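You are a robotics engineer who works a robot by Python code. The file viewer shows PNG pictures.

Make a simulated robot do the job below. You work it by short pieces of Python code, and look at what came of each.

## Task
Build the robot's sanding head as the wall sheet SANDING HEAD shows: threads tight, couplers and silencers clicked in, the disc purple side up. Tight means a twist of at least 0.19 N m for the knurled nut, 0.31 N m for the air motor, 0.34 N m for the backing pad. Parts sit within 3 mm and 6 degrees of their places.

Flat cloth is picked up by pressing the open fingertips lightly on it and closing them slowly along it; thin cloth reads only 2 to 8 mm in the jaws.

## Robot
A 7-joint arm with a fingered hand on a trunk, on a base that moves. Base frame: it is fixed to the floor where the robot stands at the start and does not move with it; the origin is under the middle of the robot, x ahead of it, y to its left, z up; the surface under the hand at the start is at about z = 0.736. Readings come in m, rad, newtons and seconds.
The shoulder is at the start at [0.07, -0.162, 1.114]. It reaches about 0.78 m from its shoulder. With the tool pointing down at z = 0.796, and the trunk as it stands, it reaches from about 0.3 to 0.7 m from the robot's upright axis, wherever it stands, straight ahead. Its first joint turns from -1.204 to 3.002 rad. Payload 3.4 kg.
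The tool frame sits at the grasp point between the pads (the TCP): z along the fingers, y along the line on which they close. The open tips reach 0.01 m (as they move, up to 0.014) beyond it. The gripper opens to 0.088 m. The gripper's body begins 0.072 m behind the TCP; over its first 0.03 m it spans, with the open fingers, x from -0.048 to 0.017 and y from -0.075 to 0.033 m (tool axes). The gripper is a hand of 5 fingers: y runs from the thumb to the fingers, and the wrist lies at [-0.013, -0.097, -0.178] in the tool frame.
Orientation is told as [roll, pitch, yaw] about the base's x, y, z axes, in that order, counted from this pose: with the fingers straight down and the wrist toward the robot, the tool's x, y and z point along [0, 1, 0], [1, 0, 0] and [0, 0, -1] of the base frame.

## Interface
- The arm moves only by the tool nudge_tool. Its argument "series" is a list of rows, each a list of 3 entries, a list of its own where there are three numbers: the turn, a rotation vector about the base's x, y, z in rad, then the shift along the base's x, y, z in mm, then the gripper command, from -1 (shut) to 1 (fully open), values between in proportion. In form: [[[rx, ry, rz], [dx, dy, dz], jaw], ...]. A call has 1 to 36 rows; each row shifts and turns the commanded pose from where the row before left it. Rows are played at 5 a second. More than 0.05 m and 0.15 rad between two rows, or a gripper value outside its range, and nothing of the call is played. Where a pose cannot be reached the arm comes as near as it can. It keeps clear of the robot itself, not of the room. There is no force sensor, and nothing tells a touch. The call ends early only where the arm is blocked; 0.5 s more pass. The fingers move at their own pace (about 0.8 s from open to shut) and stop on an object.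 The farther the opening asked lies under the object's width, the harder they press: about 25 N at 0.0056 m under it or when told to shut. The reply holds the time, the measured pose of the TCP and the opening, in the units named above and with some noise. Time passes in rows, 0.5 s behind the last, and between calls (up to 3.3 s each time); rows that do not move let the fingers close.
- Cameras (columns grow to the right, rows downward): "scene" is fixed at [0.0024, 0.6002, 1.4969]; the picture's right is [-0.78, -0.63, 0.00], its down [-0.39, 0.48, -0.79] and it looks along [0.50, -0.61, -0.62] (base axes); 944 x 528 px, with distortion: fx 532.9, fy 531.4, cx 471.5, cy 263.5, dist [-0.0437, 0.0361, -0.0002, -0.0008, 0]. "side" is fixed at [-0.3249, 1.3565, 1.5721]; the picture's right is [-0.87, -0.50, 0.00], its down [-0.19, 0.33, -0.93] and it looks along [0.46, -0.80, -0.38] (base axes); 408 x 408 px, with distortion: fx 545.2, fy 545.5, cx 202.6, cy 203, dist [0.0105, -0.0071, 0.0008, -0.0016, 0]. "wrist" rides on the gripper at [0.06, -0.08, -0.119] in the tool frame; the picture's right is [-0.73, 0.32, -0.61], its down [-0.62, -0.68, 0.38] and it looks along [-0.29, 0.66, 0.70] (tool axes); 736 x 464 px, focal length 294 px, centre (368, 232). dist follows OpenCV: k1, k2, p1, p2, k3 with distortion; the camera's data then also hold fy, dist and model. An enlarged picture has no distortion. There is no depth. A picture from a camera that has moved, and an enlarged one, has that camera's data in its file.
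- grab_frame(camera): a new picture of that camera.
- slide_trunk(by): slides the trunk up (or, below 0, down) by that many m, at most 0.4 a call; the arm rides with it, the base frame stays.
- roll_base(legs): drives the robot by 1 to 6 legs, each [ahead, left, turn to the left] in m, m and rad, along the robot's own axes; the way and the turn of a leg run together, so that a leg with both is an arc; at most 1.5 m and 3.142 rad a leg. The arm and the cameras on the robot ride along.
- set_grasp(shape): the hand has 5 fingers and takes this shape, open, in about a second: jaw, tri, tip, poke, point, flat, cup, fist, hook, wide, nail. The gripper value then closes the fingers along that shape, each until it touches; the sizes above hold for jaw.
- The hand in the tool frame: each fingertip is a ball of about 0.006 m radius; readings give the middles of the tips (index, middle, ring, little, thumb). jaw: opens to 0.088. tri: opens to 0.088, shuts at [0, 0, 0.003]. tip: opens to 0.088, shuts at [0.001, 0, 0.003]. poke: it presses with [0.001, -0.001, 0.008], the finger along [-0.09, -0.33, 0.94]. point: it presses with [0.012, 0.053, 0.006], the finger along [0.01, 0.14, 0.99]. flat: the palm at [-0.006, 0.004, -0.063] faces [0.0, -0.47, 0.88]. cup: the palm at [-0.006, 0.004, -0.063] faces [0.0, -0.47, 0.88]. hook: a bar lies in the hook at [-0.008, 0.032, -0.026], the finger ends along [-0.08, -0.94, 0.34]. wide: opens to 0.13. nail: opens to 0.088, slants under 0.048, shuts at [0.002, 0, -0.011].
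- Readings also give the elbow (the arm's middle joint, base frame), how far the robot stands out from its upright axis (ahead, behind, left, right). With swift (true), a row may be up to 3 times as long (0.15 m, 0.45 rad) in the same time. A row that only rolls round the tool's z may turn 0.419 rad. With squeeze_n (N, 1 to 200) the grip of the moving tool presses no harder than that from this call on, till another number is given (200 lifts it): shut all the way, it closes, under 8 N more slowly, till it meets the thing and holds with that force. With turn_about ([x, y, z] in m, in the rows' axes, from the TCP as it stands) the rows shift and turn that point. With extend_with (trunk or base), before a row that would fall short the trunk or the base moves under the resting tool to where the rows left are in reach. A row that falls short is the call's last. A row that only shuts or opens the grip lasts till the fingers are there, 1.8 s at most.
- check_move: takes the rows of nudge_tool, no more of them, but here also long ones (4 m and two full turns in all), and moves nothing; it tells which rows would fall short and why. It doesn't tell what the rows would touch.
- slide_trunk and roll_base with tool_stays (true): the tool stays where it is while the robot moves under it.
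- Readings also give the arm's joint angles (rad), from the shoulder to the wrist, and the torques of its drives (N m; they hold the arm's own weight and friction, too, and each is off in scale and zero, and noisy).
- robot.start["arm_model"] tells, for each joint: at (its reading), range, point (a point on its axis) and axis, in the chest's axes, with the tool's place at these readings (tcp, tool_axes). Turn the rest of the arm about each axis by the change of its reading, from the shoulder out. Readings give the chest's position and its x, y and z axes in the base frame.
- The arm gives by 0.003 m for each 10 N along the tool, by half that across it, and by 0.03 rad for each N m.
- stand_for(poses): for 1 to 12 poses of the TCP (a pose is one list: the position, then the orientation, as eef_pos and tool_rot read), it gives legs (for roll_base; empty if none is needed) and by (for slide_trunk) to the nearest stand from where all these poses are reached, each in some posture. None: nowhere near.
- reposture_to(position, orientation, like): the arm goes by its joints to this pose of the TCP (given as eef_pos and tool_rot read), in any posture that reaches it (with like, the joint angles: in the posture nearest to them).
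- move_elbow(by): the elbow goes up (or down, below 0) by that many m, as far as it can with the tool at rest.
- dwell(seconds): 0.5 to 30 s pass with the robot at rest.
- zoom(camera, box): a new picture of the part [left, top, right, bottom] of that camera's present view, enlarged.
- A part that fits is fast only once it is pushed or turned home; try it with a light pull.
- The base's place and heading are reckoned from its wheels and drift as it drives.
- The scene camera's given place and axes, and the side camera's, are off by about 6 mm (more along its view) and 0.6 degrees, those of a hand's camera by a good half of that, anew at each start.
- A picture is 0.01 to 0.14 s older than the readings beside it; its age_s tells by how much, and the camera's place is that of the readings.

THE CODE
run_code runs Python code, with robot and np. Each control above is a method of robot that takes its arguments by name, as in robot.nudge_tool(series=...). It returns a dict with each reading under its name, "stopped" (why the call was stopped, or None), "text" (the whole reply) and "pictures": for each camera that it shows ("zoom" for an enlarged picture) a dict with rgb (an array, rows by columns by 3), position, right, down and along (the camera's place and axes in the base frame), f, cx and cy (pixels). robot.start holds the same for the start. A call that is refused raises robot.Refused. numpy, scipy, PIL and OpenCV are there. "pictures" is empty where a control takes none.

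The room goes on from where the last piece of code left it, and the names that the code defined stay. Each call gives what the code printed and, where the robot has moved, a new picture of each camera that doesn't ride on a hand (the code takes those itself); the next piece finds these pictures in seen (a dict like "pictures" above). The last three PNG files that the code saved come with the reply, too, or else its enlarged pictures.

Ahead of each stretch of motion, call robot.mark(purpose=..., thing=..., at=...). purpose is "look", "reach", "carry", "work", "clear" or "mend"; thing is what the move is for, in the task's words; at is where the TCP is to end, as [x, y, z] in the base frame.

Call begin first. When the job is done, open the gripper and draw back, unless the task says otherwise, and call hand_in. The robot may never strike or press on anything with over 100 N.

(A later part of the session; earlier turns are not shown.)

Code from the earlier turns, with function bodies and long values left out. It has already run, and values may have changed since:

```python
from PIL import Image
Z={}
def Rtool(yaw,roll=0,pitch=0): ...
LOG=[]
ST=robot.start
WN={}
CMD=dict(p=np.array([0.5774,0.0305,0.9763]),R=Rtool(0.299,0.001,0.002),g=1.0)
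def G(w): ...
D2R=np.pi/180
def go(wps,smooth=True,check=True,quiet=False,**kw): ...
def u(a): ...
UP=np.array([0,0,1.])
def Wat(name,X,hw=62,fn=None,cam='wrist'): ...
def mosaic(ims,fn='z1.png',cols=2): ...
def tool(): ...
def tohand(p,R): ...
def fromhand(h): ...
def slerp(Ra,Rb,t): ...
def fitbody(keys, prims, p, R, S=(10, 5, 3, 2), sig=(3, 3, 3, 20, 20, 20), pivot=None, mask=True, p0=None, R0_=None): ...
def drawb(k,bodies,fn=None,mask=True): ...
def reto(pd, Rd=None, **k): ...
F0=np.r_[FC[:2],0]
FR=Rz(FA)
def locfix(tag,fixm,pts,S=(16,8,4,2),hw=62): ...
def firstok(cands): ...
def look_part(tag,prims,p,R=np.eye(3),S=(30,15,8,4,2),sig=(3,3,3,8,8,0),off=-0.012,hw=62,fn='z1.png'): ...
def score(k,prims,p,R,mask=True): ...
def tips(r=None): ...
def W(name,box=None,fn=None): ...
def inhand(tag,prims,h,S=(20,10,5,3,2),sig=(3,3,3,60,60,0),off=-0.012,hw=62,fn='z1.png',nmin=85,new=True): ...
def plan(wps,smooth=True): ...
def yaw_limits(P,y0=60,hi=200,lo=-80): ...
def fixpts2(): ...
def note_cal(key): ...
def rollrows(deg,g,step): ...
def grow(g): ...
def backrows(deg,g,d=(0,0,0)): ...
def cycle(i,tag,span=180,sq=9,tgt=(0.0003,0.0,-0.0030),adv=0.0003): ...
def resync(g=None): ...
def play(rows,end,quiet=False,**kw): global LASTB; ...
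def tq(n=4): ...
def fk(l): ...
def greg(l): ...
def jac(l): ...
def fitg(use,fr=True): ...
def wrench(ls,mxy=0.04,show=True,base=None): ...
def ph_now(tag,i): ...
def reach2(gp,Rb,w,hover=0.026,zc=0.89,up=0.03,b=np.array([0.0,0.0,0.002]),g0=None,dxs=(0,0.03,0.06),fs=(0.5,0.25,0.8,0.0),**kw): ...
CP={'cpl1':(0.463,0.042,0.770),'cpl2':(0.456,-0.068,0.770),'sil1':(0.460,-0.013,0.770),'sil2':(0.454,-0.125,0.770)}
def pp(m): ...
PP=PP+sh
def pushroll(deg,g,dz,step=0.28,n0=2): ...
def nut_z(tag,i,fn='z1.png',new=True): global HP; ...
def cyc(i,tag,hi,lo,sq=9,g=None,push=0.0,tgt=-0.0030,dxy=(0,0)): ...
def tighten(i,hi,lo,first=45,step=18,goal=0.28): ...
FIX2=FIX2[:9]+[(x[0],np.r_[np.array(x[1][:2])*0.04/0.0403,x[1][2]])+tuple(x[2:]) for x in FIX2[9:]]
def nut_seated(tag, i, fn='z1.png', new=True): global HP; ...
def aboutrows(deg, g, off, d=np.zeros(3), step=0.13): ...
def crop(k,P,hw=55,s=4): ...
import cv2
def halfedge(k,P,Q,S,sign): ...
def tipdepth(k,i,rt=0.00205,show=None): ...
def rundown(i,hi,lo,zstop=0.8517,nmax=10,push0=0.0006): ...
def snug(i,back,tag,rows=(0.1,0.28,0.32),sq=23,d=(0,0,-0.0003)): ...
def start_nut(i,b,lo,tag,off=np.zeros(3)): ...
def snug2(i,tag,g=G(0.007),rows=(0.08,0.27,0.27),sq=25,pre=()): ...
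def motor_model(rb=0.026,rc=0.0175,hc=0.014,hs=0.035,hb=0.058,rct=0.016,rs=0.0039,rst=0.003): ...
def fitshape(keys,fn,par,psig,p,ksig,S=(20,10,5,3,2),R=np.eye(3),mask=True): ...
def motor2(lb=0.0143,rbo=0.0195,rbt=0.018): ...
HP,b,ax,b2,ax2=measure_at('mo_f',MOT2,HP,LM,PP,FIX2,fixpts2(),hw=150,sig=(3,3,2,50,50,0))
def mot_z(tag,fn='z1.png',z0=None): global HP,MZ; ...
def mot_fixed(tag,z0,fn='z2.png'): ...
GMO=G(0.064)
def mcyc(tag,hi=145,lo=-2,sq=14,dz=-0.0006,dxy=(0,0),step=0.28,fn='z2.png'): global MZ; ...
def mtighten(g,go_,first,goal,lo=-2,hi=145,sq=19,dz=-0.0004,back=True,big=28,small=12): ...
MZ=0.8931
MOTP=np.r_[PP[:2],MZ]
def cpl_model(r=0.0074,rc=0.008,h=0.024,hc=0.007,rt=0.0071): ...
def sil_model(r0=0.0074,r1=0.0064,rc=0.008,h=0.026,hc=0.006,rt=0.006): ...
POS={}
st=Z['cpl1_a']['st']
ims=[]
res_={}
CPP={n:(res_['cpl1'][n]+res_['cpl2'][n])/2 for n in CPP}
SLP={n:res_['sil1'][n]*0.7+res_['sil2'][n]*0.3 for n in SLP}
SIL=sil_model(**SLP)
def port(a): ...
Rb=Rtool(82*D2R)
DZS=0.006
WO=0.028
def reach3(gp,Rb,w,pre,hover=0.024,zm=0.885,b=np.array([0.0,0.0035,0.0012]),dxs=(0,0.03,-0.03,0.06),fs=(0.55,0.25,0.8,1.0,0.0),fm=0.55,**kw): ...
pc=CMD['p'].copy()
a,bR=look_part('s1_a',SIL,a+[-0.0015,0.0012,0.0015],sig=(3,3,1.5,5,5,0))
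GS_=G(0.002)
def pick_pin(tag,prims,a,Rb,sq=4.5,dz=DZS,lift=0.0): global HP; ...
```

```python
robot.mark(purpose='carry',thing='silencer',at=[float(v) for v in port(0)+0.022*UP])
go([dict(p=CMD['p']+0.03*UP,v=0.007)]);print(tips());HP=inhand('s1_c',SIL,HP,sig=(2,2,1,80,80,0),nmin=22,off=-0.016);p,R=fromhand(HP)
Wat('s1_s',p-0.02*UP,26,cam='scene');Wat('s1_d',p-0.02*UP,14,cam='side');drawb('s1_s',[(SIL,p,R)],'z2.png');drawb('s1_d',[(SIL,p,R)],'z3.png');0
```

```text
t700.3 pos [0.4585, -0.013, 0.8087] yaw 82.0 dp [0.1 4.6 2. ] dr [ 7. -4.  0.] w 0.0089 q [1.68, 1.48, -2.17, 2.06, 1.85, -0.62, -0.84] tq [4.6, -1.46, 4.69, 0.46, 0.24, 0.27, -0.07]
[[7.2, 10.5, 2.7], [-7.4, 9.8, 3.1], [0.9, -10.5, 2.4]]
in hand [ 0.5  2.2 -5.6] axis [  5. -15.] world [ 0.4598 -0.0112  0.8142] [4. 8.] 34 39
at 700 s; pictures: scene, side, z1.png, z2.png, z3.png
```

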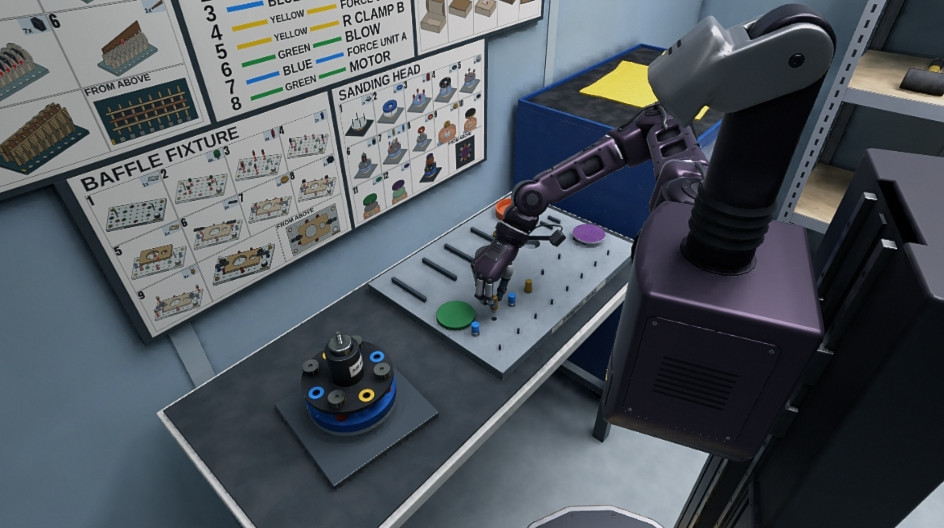

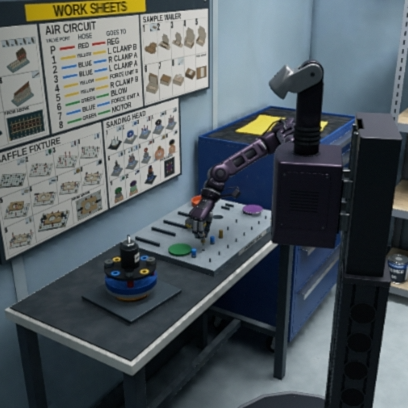

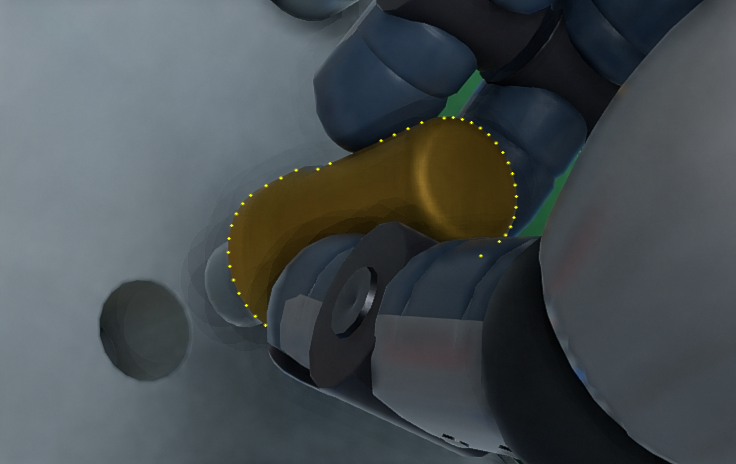

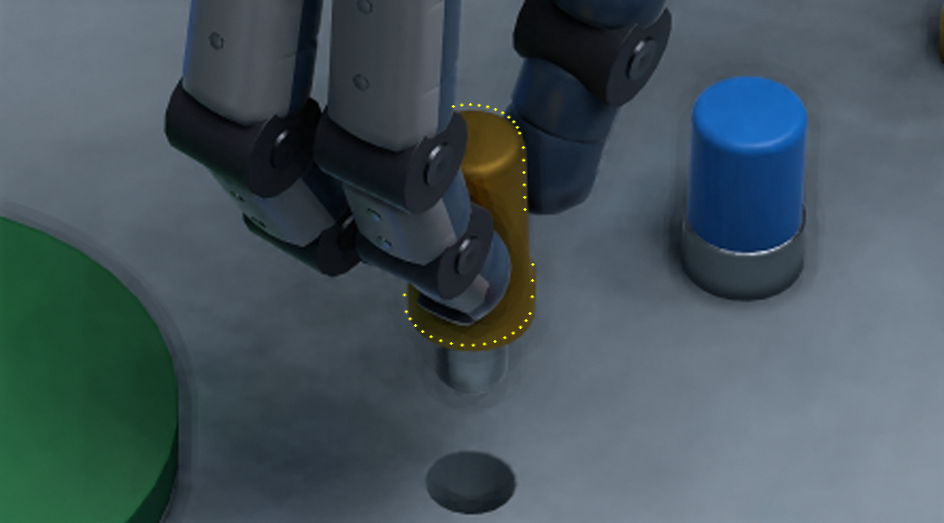

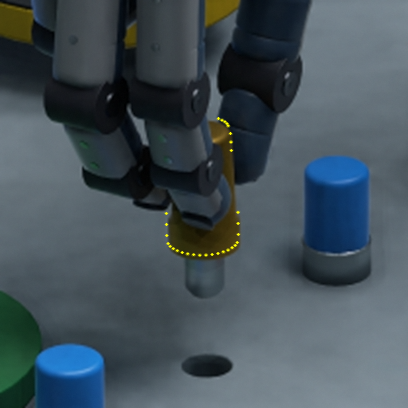

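```python
LST=0.012
def carry3(h,top,R,via,bias,v=0.029,vend=0.009,fs=None,**kw):
    tp=np.array(top)-R@h[0]-bias;Ra=CMD['R'];pts=[np.array(x) for x in via];L=np.cumsum([np.linalg.norm(b-a) for a,b in zip([CMD['p']]+pts[:-1],pts)])
    for pw in (1.0,1.6,0.6,2.5):
        fr=fs or [min(1,(l/L[max(0,len(L)-2)])**pw) for l in L]
        wps=[dict(p=x,R=slerp(Ra,R,f),v=v if i else 0.016,w=0.11) for i,(x,f) in enumerate(zip(pts,fr))]+[dict(p=np.r_[tp[:2],tp[2]+0.022],R=R,v=0.022),dict(p=tp,v=vend)]
        rows,end=plan(wps,2)
        m=[[list(np.sum([x[0] for x in rows[i:i+2]],0)),list(np.sum([x[1] for x in rows[i:i+2]],0)),rows[i][2]] for i in range(0,len(rows),2)] if len(rows)>36 else rows
        t=robot.check_move(series=[[[float(a) for a in x[0]],[float(a) for a in x[1]],x[2]] for x in m])['text']
        if t.startswith('every row'): print('path',pw,len(rows));return play(rows,end,**kw)
        print(' no',pw,t[:140])
    raise RuntimeError('no path')
FIX3=FIX2[:9]
def pin_measure(tag,prims,L,P,cross=False):
    global HP
    HP=inhand(tag,prims,HP,sig=(2,2,0.7,80,80,0),nmin=22,off=-0.022,fn=None);ks=locfix(tag,FIX3,fixpts2());p,R=fromhand(HP);b=p-L*R[:,2]
    print('stem end off',np.round((b-P)*1000,1),np.round(R[:2,2]*1000),'top',np.round((p-P)*1000,1))
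    stem=[('n',(0,0,-L),0.0036,np.arange(-80,81,16)),('s',(0,0),0.0045,-L+0.001,-L+LST,5)]
    mosaic([drawb(k,[(FIX3,F0,FR),(prims+stem,p,R)]) for k in [tag,ks[0]]],'z1.png')
    Wat(tag+'s',P+0.02*UP,30,cam='scene');Wat(tag+'d',P+0.025*UP,20,cam='side')
    mosaic([drawb(tag+'s',[(FIX3,F0,FR),(prims+stem,p,R)])[:,150:793],cv2.resize(drawb(tag+'d',[(FIX3,F0,FR),(prims+stem,p,R)]),(523,523))],'z2.png') if False else Image.fromarray(np.hstack([drawb(tag+'s',[(FIX3,F0,FR),(prims+stem,p,R)])[:,150:793],cv2.resize(drawb(tag+'d',[(FIX3,F0,FR),(prims+stem,p,R)]),(523,523))])).save('z2.png')
    return b,R[:,2]
LS=SLP['h']+LST;LC=CPP['h']+LST;pc=CMD['p'].copy()
carry3(HP,port(0)+(LS+0.005)*UP,Rtool(80*D2R),[pc+[0.003,0.008,0.025],(0.565,0.15,0.9),(0.582,0.255,0.903)],np.array([0.002,0.004,0.001]))
b,ax=pin_measure('s1_e',SIL,LS,port(0));print(note_cal('fix'),tips());wrench(LOG[-1]);0
```

```text
path 1.0 20
t704.8 pos [0.5717, 0.2873, 0.8747] yaw 80.2 dp [1.1 5.6 1.7] dr [4. 1. 3.] w 0.0076 q [1.66, 0.49, -1.92, 1.48, 1.83, -0.63, -0.24] tq [10.63, 0.74, 5.2, -0.81, 0.02, 0.59, -0.04]
in hand [ 0.2  1.9 -5.5] axis [ 4. -3.] world [0.5731 0.2887 0.8789] [ 8. -5.] 31 36
cam fix [ 1.3  0.6 -0.4 -0.7  1.3  2.9] 0.72 694 [0.06 0.06 0.1  1.55 1.07 0.47]
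stem end off [1.6 1.5 4. ] [ 9. -4.] top [ 1.9  1.3 43.9]
[ 0.0037  0.0057 -0.    ] [[6.5, 9.5, 2.6], [-7.4, 9.8, 3.1], [0.7, -10.3, 2.9]]
t704.8 F [ 0.3  0.2 -0.3] tool [-0.3  0.2  0.3] twist cw 0.05 +- [0.42 0.71 0.64 0.05]
at 705 s; pictures: scene, side, z1.png, z2.png
```

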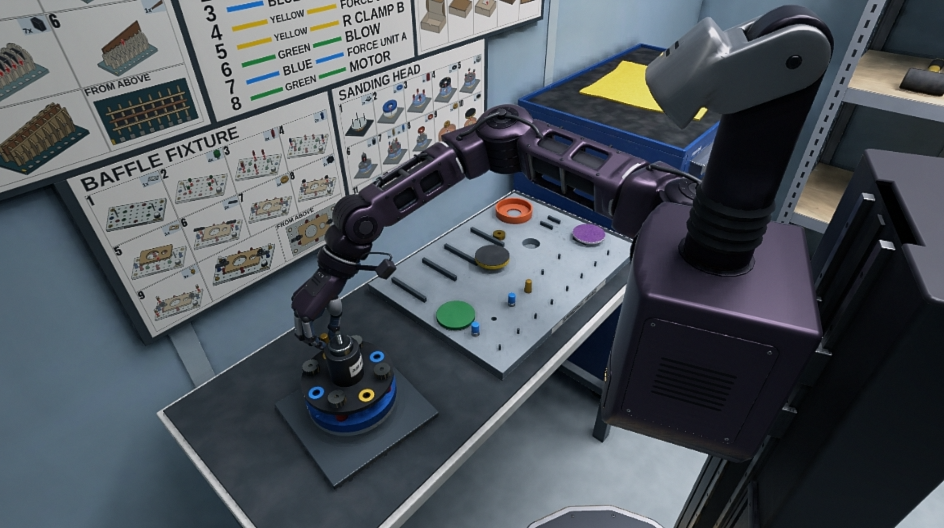

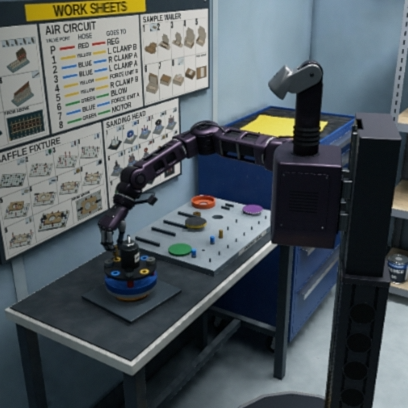

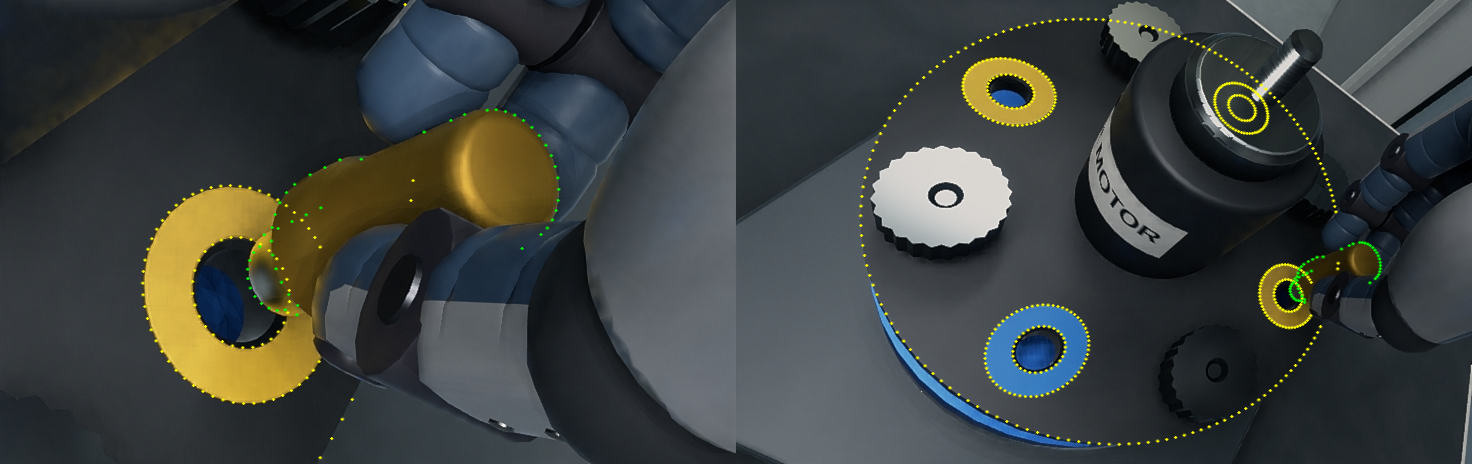

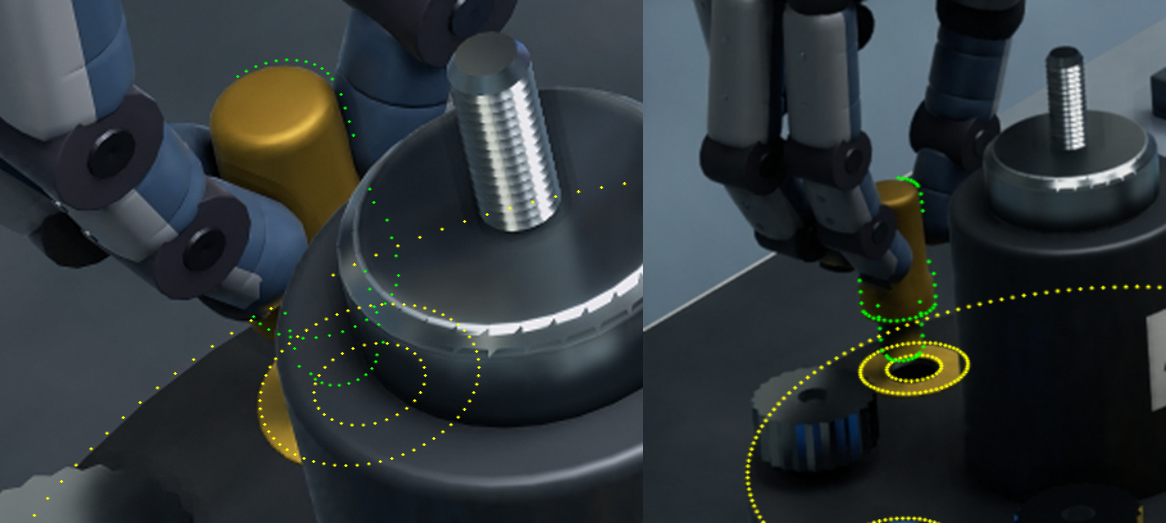

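```python
def pin_z(tag,prims,P,h,fn='z1.png'):
    global HP
    W('_f');locfix(tag,FIX3,fixpts2());p,R=fromhand(HP);p=np.r_[P[:2],max(p[2],P[2]+h)];Wat(tag,p-0.014*UP)
    a,b,inf=fitbody([tag],prims,p,np.eye(3),S=(24,12,6,3,2),sig=(0.3,0.3,4,15,15,0));sc=score(tag,prims,a,b)
    if sc[0]<0.6*sc[1]:
        a,b=max([fitbody([tag],prims,p+z*UP,np.eye(3),S=(12,6,3,2),sig=(0.3,0.3,4,15,15,0))[:2] for z in (0,0.002,0.004,0.006,0.009)],key=lambda x:score(tag,prims,*x)[0]);sc=score(tag,prims,a,b)
    HP=tohand(a,b);print('gap %.2f'%((a[2]-P[2]-h)*1000),'xy',np.round((a-P)[:2]*1000,1),np.round(b[:2,2]*1000),'hand',np.round(HP[0]*1000,1),[int(x) for x in sc],tips())
    if fn: drawb(tag,[(prims,a,b),(FIX3,F0,FR)],fn)
    return (a[2]-P[2]-h)*1000
e=b-port(0);p1=CMD['p']-np.r_[e[:2]*0.95,e[2]-0.0012]
go([dict(p=p1,n=1),dict(p=p1,n=1),dict(p=p1-0.0095*UP,v=0.0035)],smooth=False);wrench(LOG[-1]);pin_z('s1_f',SIL,port(0),SLP['h']);0
```

```text
t706.9 pos [0.5702, 0.2848, 0.8619] yaw 80.2 dp [1.1 4.5 1.2] dr [4. 1. 3.] w 0.0065 q [1.64, 0.5, -1.93, 1.49, 1.81, -0.61, -0.23] tq [9.74, 0.99, 4.85, -0.69, 0.08, 0.23, -0.07]
t706.9 F [-0.6 -1.1 -0.6] tool [ 0.4 -1.2  0.6] twist cw 0.01 +- [0.43 0.72 0.65 0.05]
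cam fix [ 1.4  0.6 -0.5 -0.3 -0.   2.3] 0.7 682 [0.04 0.05 0.12 1.65 1.09 0.48]
gap 5.94 xy [-0. -0.] [5. 1.] hand [-0.7  3.1 -6.4] [16, 33] [[6.5, 9.5, 2.6], [-7.2, 11.2, 4.5], [-0.1, -8.5, 2.2]]
at 707 s; pictures: scene, side, z1.png
```

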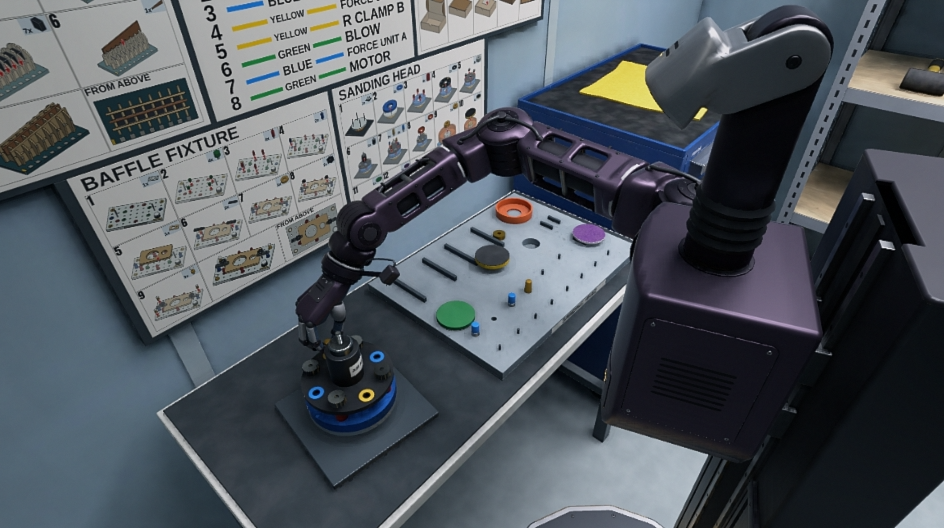

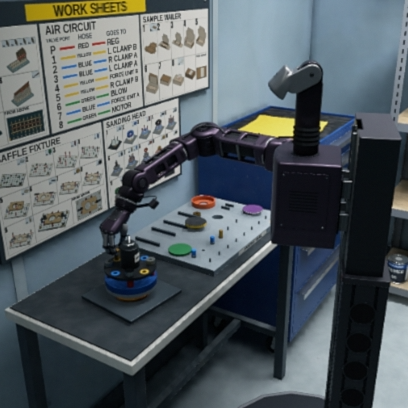

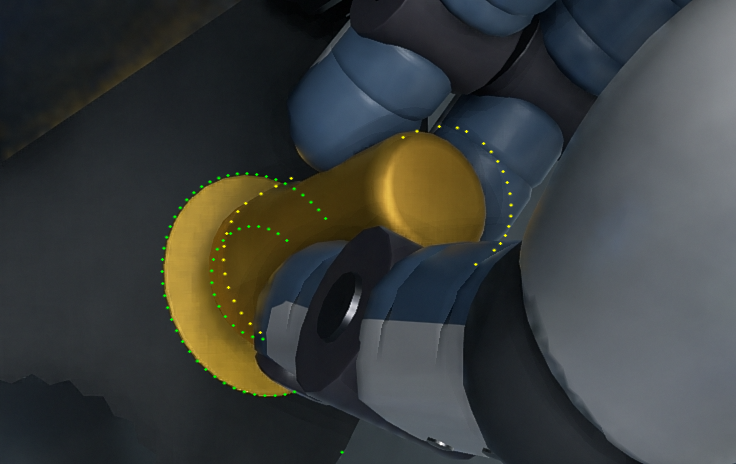

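```python
def pin_z(tag,prims,P,h,fn='z1.png',new=True):
    global HP
    if new:
        W('_f');locfix(tag,FIX3,fixpts2());Wat(tag,P+0.015*UP)
    best=None
    for z in (0,0.0015,0.003,0.005,0.007,0.010):
        try: a,b,inf=fitbody([tag],prims,P+(h+z)*UP,np.eye(3),S=(16,8,4,2),sig=(0.25,0.25,2,40,40,0),pivot=P)
        except Exception: continue
        sc=score(tag,prims,a,b)
        if best is None or sc[0]>best[0][0]: best=(sc,a,b)
    sc,a,b=best;HP=tohand(a,b);print('gap %.2f'%((a[2]-P[2]-h)*1000),'top xy',np.round((a-P)[:2]*1000,1),np.round(b[:2,2]*1000),'hand',np.round(HP[0]*1000,1),[int(x) for x in sc],tips())
    if fn: drawb(tag,[(prims,a,b),(FIX3,F0,FR)],fn)
    return (a[2]-P[2]-h)*1000
gp=pin_z('s1_f',SIL,port(0),SLP['h'],new=False,fn='z2.png')
robot.mark(purpose='work',thing='silencer',at=[float(v) for v in port(0)+0.021*UP])
go([dict(p=CMD['p']+np.array([0.0003,0.0005,-0.0068]),n=2)],smooth=False,squeeze_n=9);wrench(LOG[-1]);gp=pin_z('s1_g',SIL,port(0),SLP['h'])
```

```text
gap 3.15 top xy [-1.  -0.1] [-35.  -2.] hand [ 0.2  2.8 -3.6] [26, 32] [[6.5, 9.5, 2.6], [-7.2, 11.2, 4.5], [-0.1, -8.5, 2.2]]
t707.7 pos [0.5698, 0.2837, 0.8577] yaw 80.2 dp [0.4 2.9 3.8] dr [ 7. -1.  4.] w 0.0067 q [1.62, 0.5, -1.93, 1.48, 1.8, -0.6, -0.24] tq [9.02, 1.18, 3.4, -0.37, 0.03, -0.21, -0.1]
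t707.7 F [-1.2 -2.7 -2.7] tool [ 0.7 -2.9  2.7] twist cw -0.00 +- [0.43 0.72 0.66 0.05]
cam fix [ 1.1  0.3 -0.1  2.2 -0.1  2.7] 0.7 691 [0.04 0.04 0.12 1.52 1.11 0.47]
gap 0.29 top xy [-0.2 -0.4] [-11. -10.] hand [-0.1  2.3 -6.2] [29, 34] [[7.3, 8.3, 3.5], [-8.2, 9.7, 2.8], [0.4, -5.8, 2.3]]
at 708 s; pictures: scene, side, z2.png, z1.png
```

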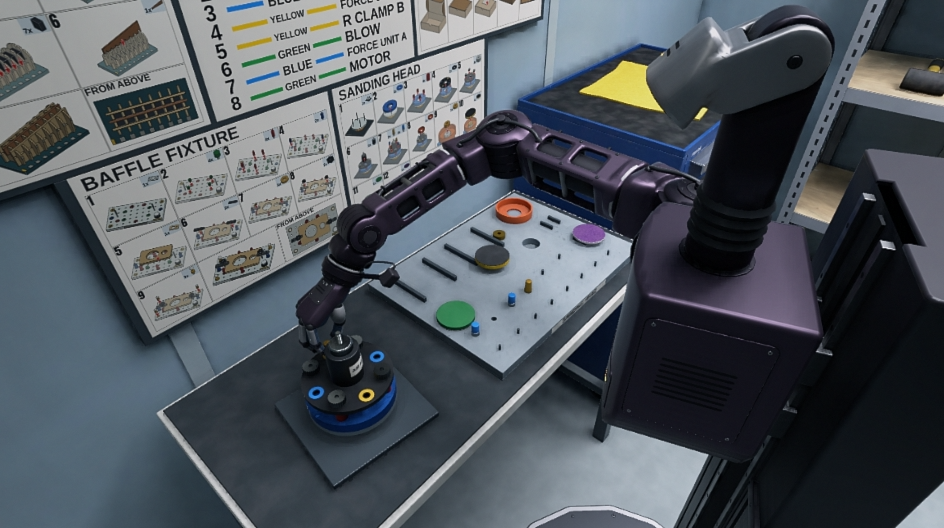

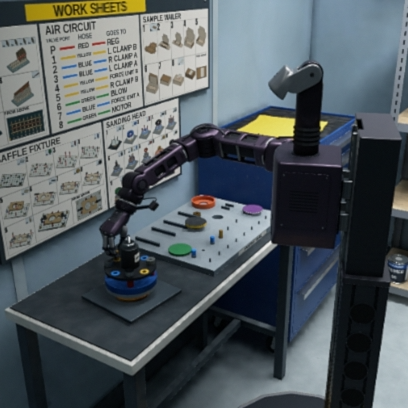

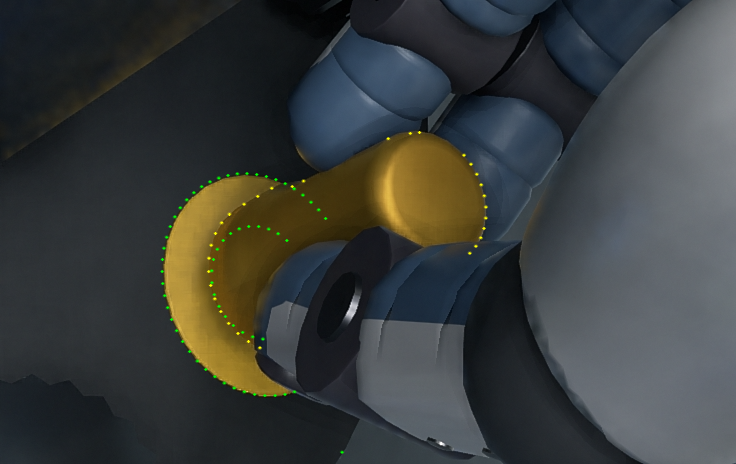

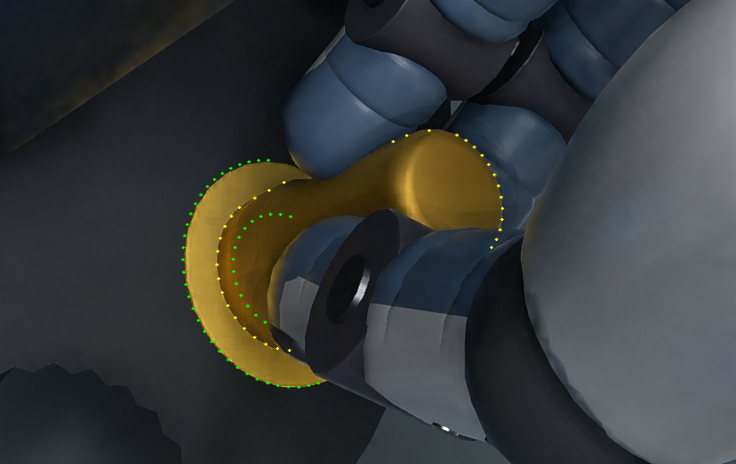

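```python
go([dict(p=CMD['p']+np.array([0,0.0005,0.0065]),n=2)],smooth=False);wrench(LOG[-1]);gp=pin_z('s1_h',SIL,port(0),SLP['h'])
```

```text
t708.6 pos [0.5696, 0.2849, 0.8599] yaw 80.2 dp [ 0.2  3.6 -0.5] dr [5. 2. 4.] w 0.0062 q [1.62, 0.49, -1.94, 1.48, 1.8, -0.59, -0.24] tq [11.15, -0.66, 6.59, -0.66, 0.26, 0.72, -0.05]
t708.6 F [-0.8  0.6  2.7] tool [ 0.9  0.5 -2.7] twist cw -0.04 +- [0.43 0.72 0.66 0.05]
cam fix [ 2.  -0.1  0.4 -3.5  2.6  3.9] 0.69 687 [0.04 0.04 0.1  1.63 1.02 0.45]
gap 0.20 top xy [-0.2 -0.3] [-9. -8.] hand [ 0.1  1.4 -3.1] [26, 32] [[7.3, 8.3, 3.5], [-8.2, 9.7, 2.8], [-0.7, -6.7, 1.5]]
at 709 s; pictures: scene, side, z1.png
```

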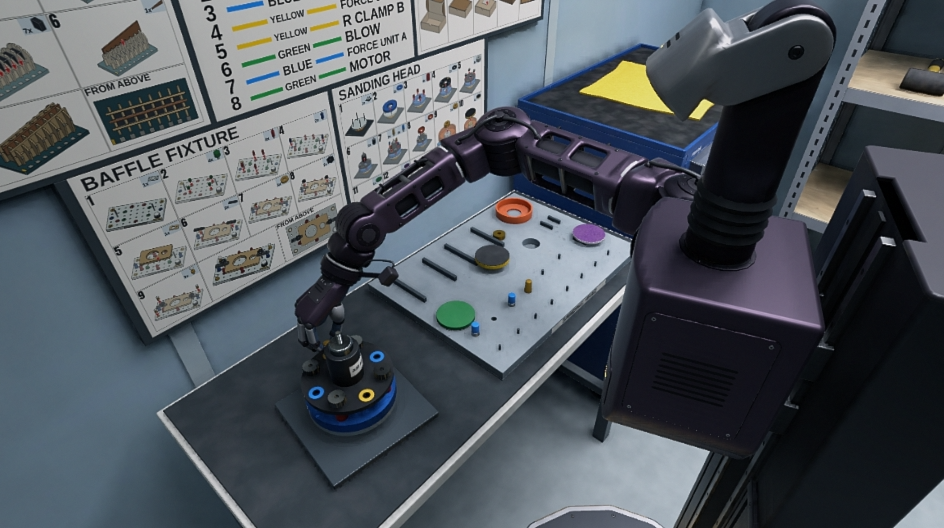

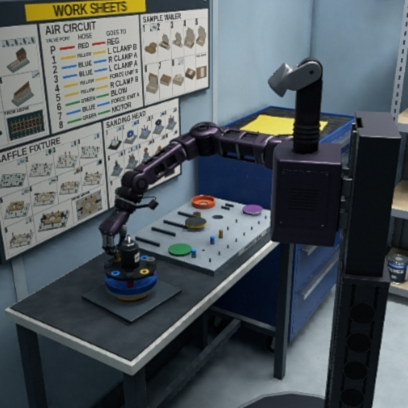

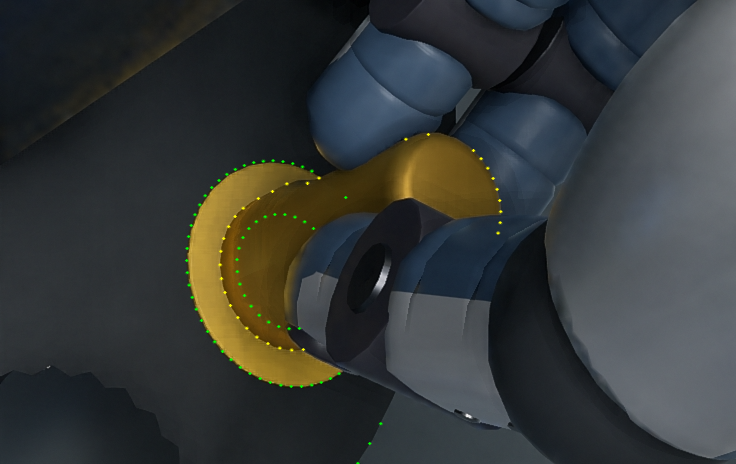

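```python
a=POS['sil2'].copy();Rb=Rtool(80*D2R);pc=CMD['p'].copy()
robot.mark(purpose='reach',thing='silencer',at=[float(v) for v in a-DZS*UP])
reach3(a-DZS*UP,Rb,WO,[dict(g=G(WO),n=1),dict(p=pc+[0.003,0,0.032],v=0.018),dict(p=pc+np.array([0.006,-0.08,0.04]))],zm=0.875,squeeze_n=4.5,b=np.array([0.0012,0.0034,0.0]))
a,bR=look_part('s2_a',SIL,a+[-0.0015,0.0012,0.001],sig=(3,3,1.0,5,5,0),fn='z2.png');print(note_cal('tray'))
if abs(a[2]-0.783)<0.002 and np.linalg.norm(a[:2]-POS['sil2'][:2])<0.004: pick_pin('s2_b',SIL,a,Rb)
```

```text
path (0, 0.55) 17 rows
t714.0 pos [0.4539, -0.122, 0.7999] yaw 80.2 dp [ 1.5  4.8 -0.2] dr [5. 1. 4.] w 0.0284 q [1.54, 1.69, -2.04, 1.86, 2.14, -0.8, -1.34] tq [2.96, 0.03, 4.74, 0.0, 0.3, 0.09, -0.05]
part [ 0.4515 -0.1217  0.783 ] [-0.53  0.45 -0.06  0.25 -1.19  0.  ] 0.92 52 [0.25 0.27 0.48 4.   3.88 0.  ]
[ 0.0002  0.0039 -0.0001]
in hand [ 1.   1.1 -5.3] axis [-0.  2.] world [ 0.4517 -0.1213  0.7831] [-8. -2.] 44 52
in hand [-0.5  0.6 -6.2] axis [1. 3.] world [ 0.4528 -0.1214  0.7836] [-6. -3.] 36 50
0.0077 [[7.0, 6.9, 3.2], [-7.2, 8.3, 3.5], [0.7, -13.4, 3.7]]
in hand [-1.3 -1.  -6. ] axis [ 3. 28.] world [ 0.4533 -0.1232  0.7836] [ -8. -28.] 22 27
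t716.7 F [ 0.3  0.5 -1.2] tool [-0.2  0.6  1.2] twist cw -0.01 +- [0.49 0.68 0.94 0.04]
at 717 s; pictures: scene, side, z2.png, z1.png
```

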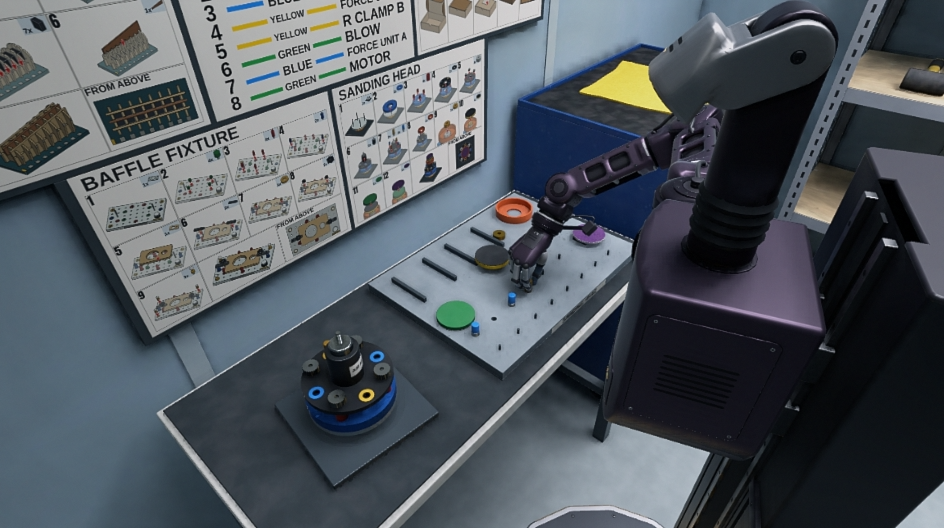

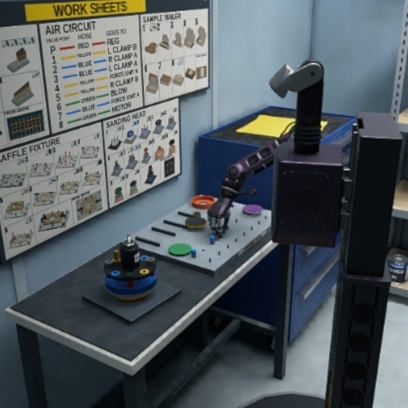

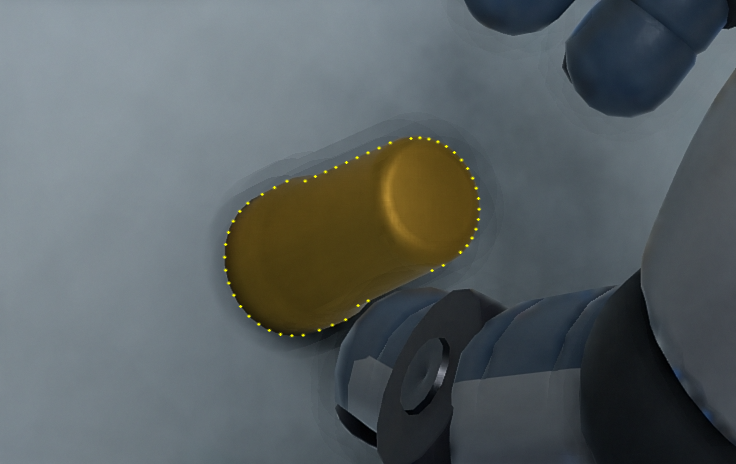

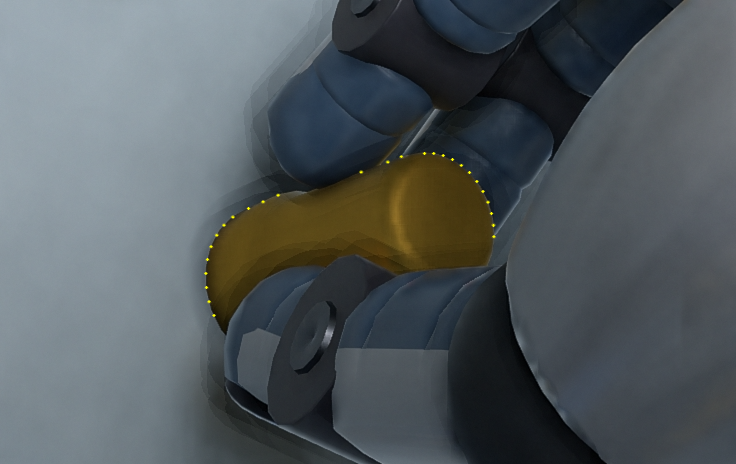

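```python
robot.mark(purpose='carry',thing='silencer',at=[float(v) for v in port(180)+0.022*UP])
go([dict(p=CMD['p']+0.026*UP,v=0.007)]);print(tips());HP=inhand('s2_c',SIL,HP,sig=(2,2,1,80,80,0),nmin=18,off=-0.016)
```

```text
t718.2 pos [0.4515, -0.1218, 0.8034] yaw 79.7 dp [0.9 5.4 0.9] dr [ 3. -7. -1.] w 0.0074 q [1.57, 1.71, -2.05, 1.89, 2.1, -0.8, -1.29] tq [2.42, -0.74, 4.61, -0.02, 0.33, 0.13, -0.1]
[[8.6, 6.8, 2.7], [-8.1, 9.4, 4.1], [1.5, -12.4, 3.2]]
in hand [-1.5 -0.8 -6.2] axis [37.  1.] world [ 0.4523 -0.1239  0.81  ] [30. -7.] 28 28
at 718 s; pictures: scene, side, z1.png
```

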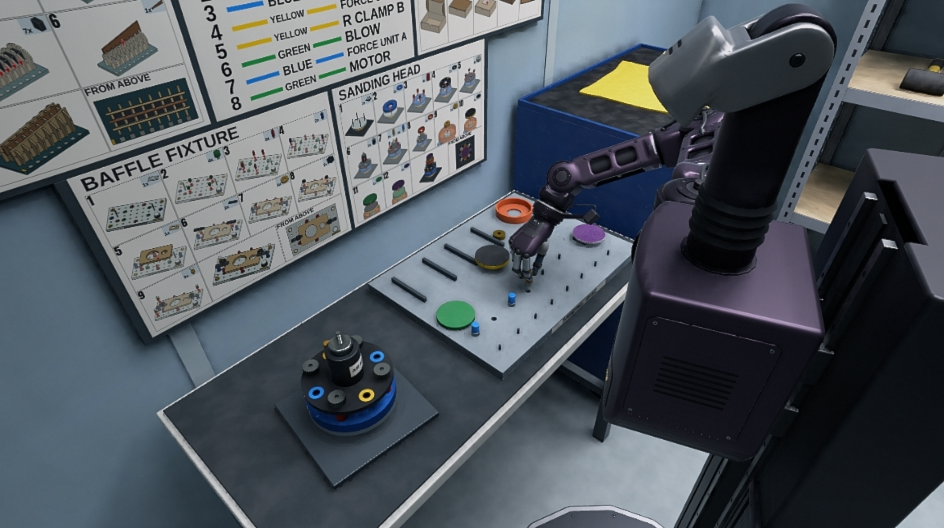

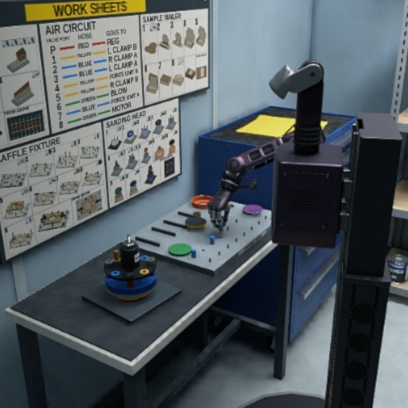

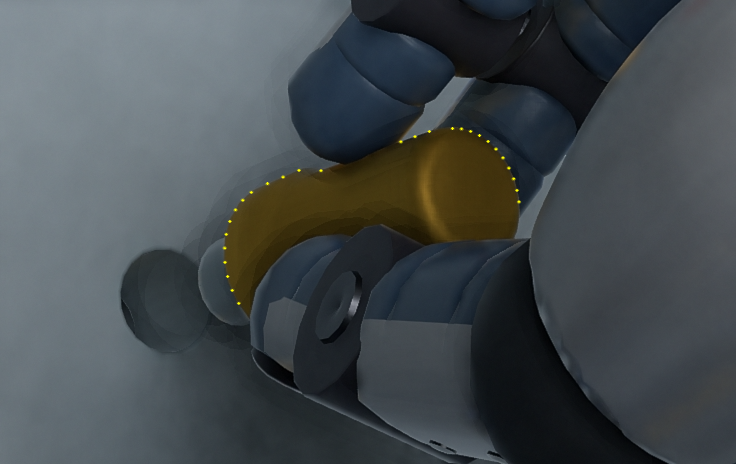

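```python
pc=CMD['p'].copy()
carry3(HP,port(180)+(LS+0.005)*UP,Rtool(120*D2R),[pc+[-0.002,0.006,0.028],(0.445,0.12,0.895),(0.45,0.275,0.918)],np.array([0.0022,0.0052,0.0005]))
print(tips());wrench(LOG[-1]);b,ax=pin_measure('s2_e',SIL,LS,port(180));print(note_cal('fix'))
Wat('cl_s',MOTP+[-0.02,0,0.0],60,'z3.png',cam='scene');0
```

```text
path 1.0 24
t724.2 pos [0.4611, 0.3048, 0.8744] yaw 120.0 dp [0.8 3.1 1.6] dr [4. 1. 1.] w 0.0064 q [1.64, 0.43, -1.87, 1.6, 2.13, -0.82, -0.9] tq [9.96, -0.58, 5.5, -0.62, 0.26, 0.28, -0.07]
[[7.3, 5.7, 2.9], [-8.1, 9.4, 4.1], [-0.4, -12.1, 1.8]]
t724.2 F [-0.1  0.   0.1] tool [ 0.1  0.1 -0.1] twist cw -0.01 +- [0.37 0.63 0.59 0.04]
in hand [-1.2 -0.1 -6.3] axis [-16. -30.] world [0.4621 0.3063 0.8823] [-27.  15.] 26 29
cam fix [ 2.5  1.  -1.2  1.2 -1.   1.8] 0.75 395 [0.08 0.13 0.12 3.01 1.82 1.32]
stem end off [ 1.6 -0.2  6.5] [-28.  14.] top [ 0.5  0.3 46.4]
[0.0033 0.0051 0.002 ]
at 724 s; pictures: scene, side, z1.png, z2.png, z3.png
```

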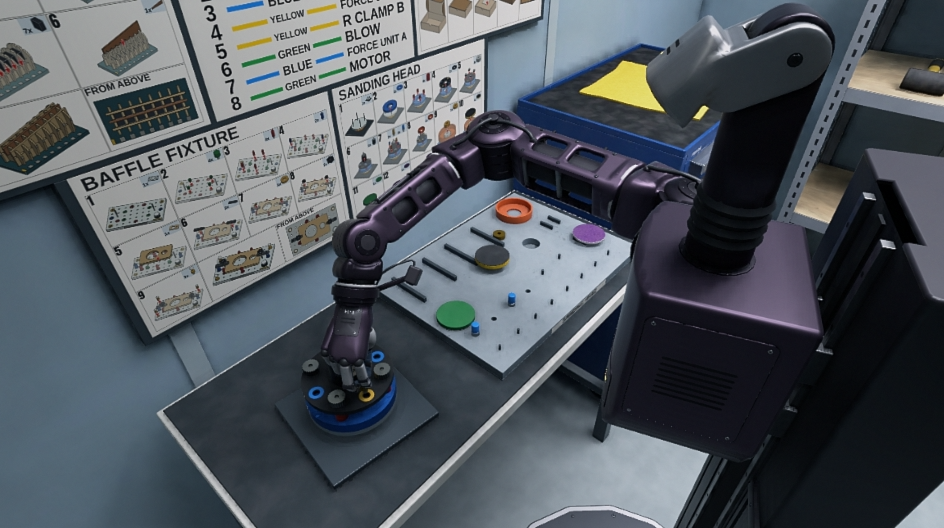

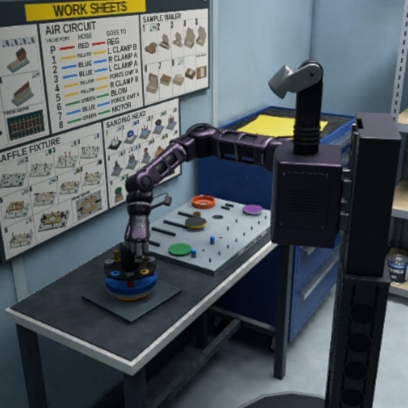

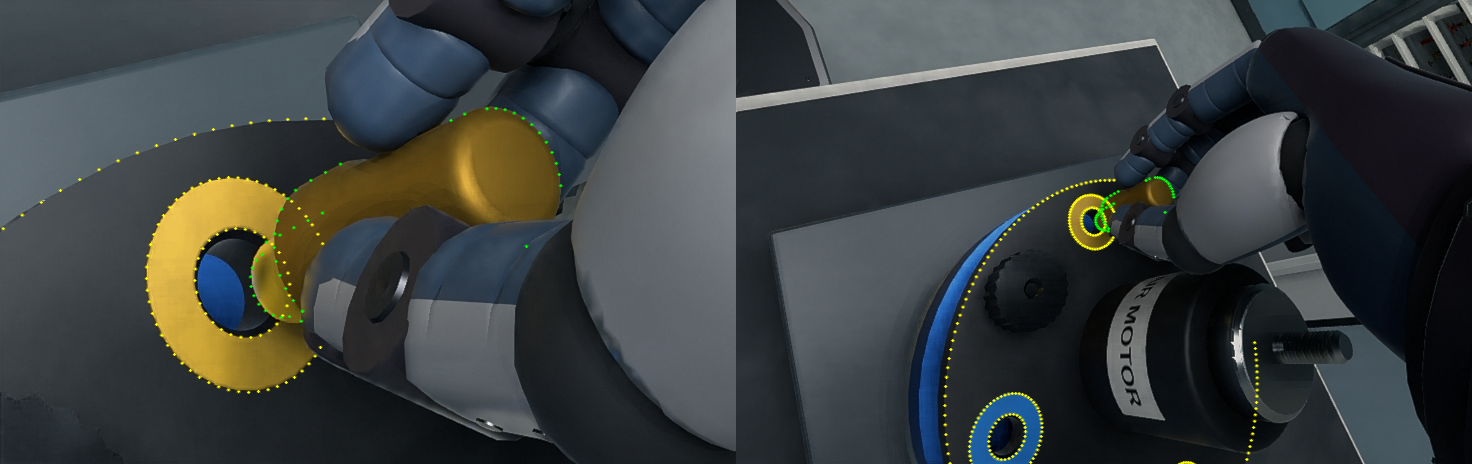

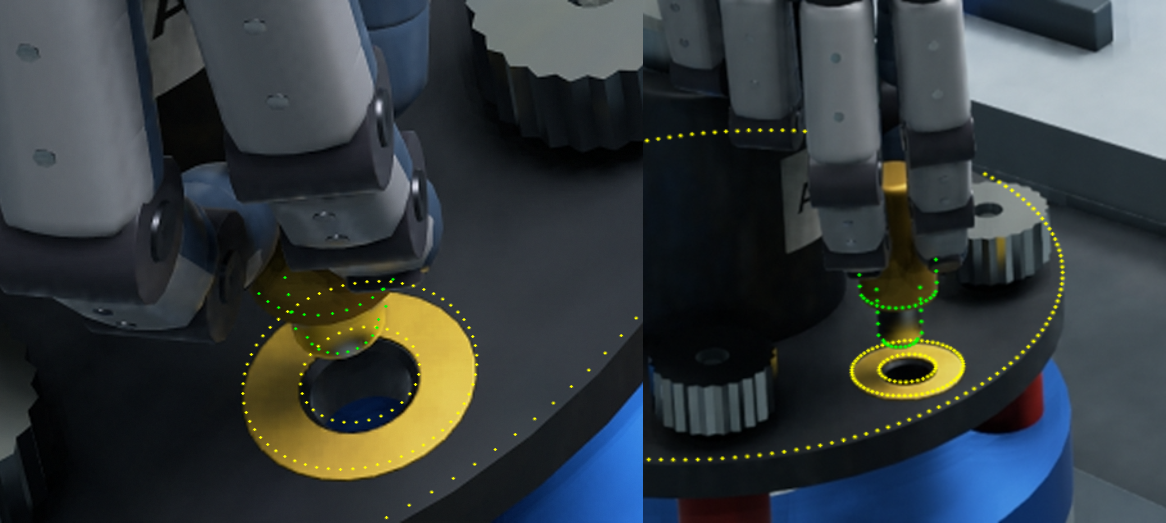

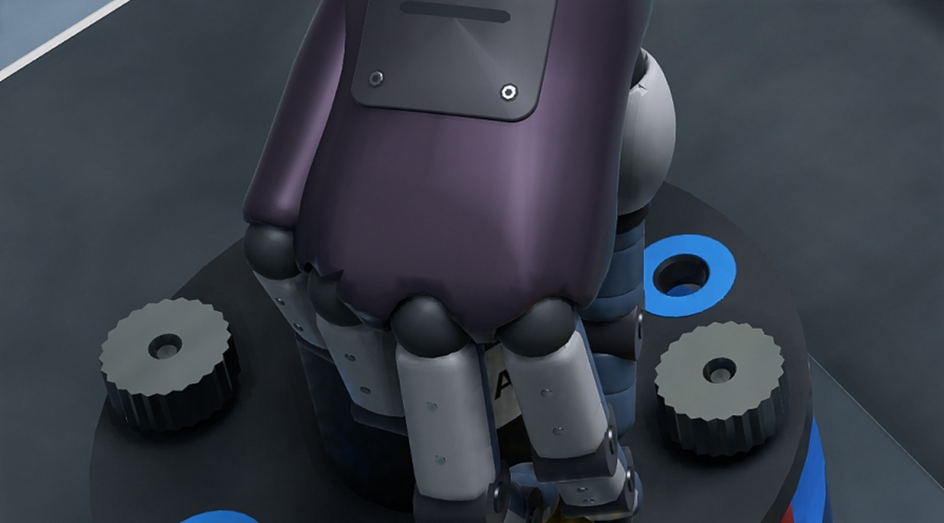

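```python
Wat('cl_d',MOTP+[-0.02,0,0.005],30,'z2.png',cam='side');print(np.array(ST['fingertips'])*1000)
tp,tR=tool()
for f in np.array(ST['fingertips']):
    q=tp+tR@f;print(np.round(np.linalg.norm(q[:2]-PP[:2])*1000,1),np.round((q[2]-MZ)*1000,1))
def pin_insert(b,P,depth=0.0083,top=None):
    e=b-P;p1=CMD['p']-np.r_[e[:2]*0.95,e[2]-0.0012];d2=np.zeros(3) if top is None else np.r_[top[:2],0]
    go([dict(p=p1,n=1),dict(p=p1,n=1),dict(p=p1-(depth+0.0012)*UP+d2,v=0.0035)],smooth=False);return wrench(LOG[-1])
w=pin_insert(b,port(180),top=-ax*0.012);gp=pin_z('s2_f',SIL,port(180),SLP['h']);Wat('cl_d',MOTP+[-0.02,0,0.005],30,'z3.png',cam='side');0
```

```text
[[  7.3   5.7   2.9]
 [ -8.1   9.4   4.1]
 [-21.4  -3.3 -53. ]
 [-30.9  -5.7 -57.6]
 [ -0.4 -12.1   1.8]]
64.8 -21.2
56.7 -22.3
38.5 34.7
31.9 39.3
48.4 -20.1
t725.7 pos [0.4591, 0.3054, 0.8604] yaw 120.0 dp [0.  3.7 2.4] dr [4. 1. 1.] w 0.0053 q [1.61, 0.42, -1.88, 1.6, 2.11, -0.79, -0.9] tq [9.75, 0.37, 5.22, -0.45, 0.25, 0.17, -0.05]
t725.7 F [-0.2 -0.7 -0.1] tool [ 0.5 -0.4  0.1] twist cw 0.01 +- [0.37 0.64 0.6  0.04]
cam fix [ 2.9 -0.4 -1.4 -3.5  0.6  1.3] 0.72 306 [0.06 0.09 0.14 2.53 1.95 1.46]
gap 2.78 top xy [-1.4  0.4] [-35.  14.] hand [-1.8 -0.4 -5.4] [14, 27] [[7.1, 4.7, 3.7], [-8.0, 7.4, 3.1], [0.1, -10.6, 1.8]]
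at 726 s; pictures: scene, side, z2.png, z1.png, z3.png
```

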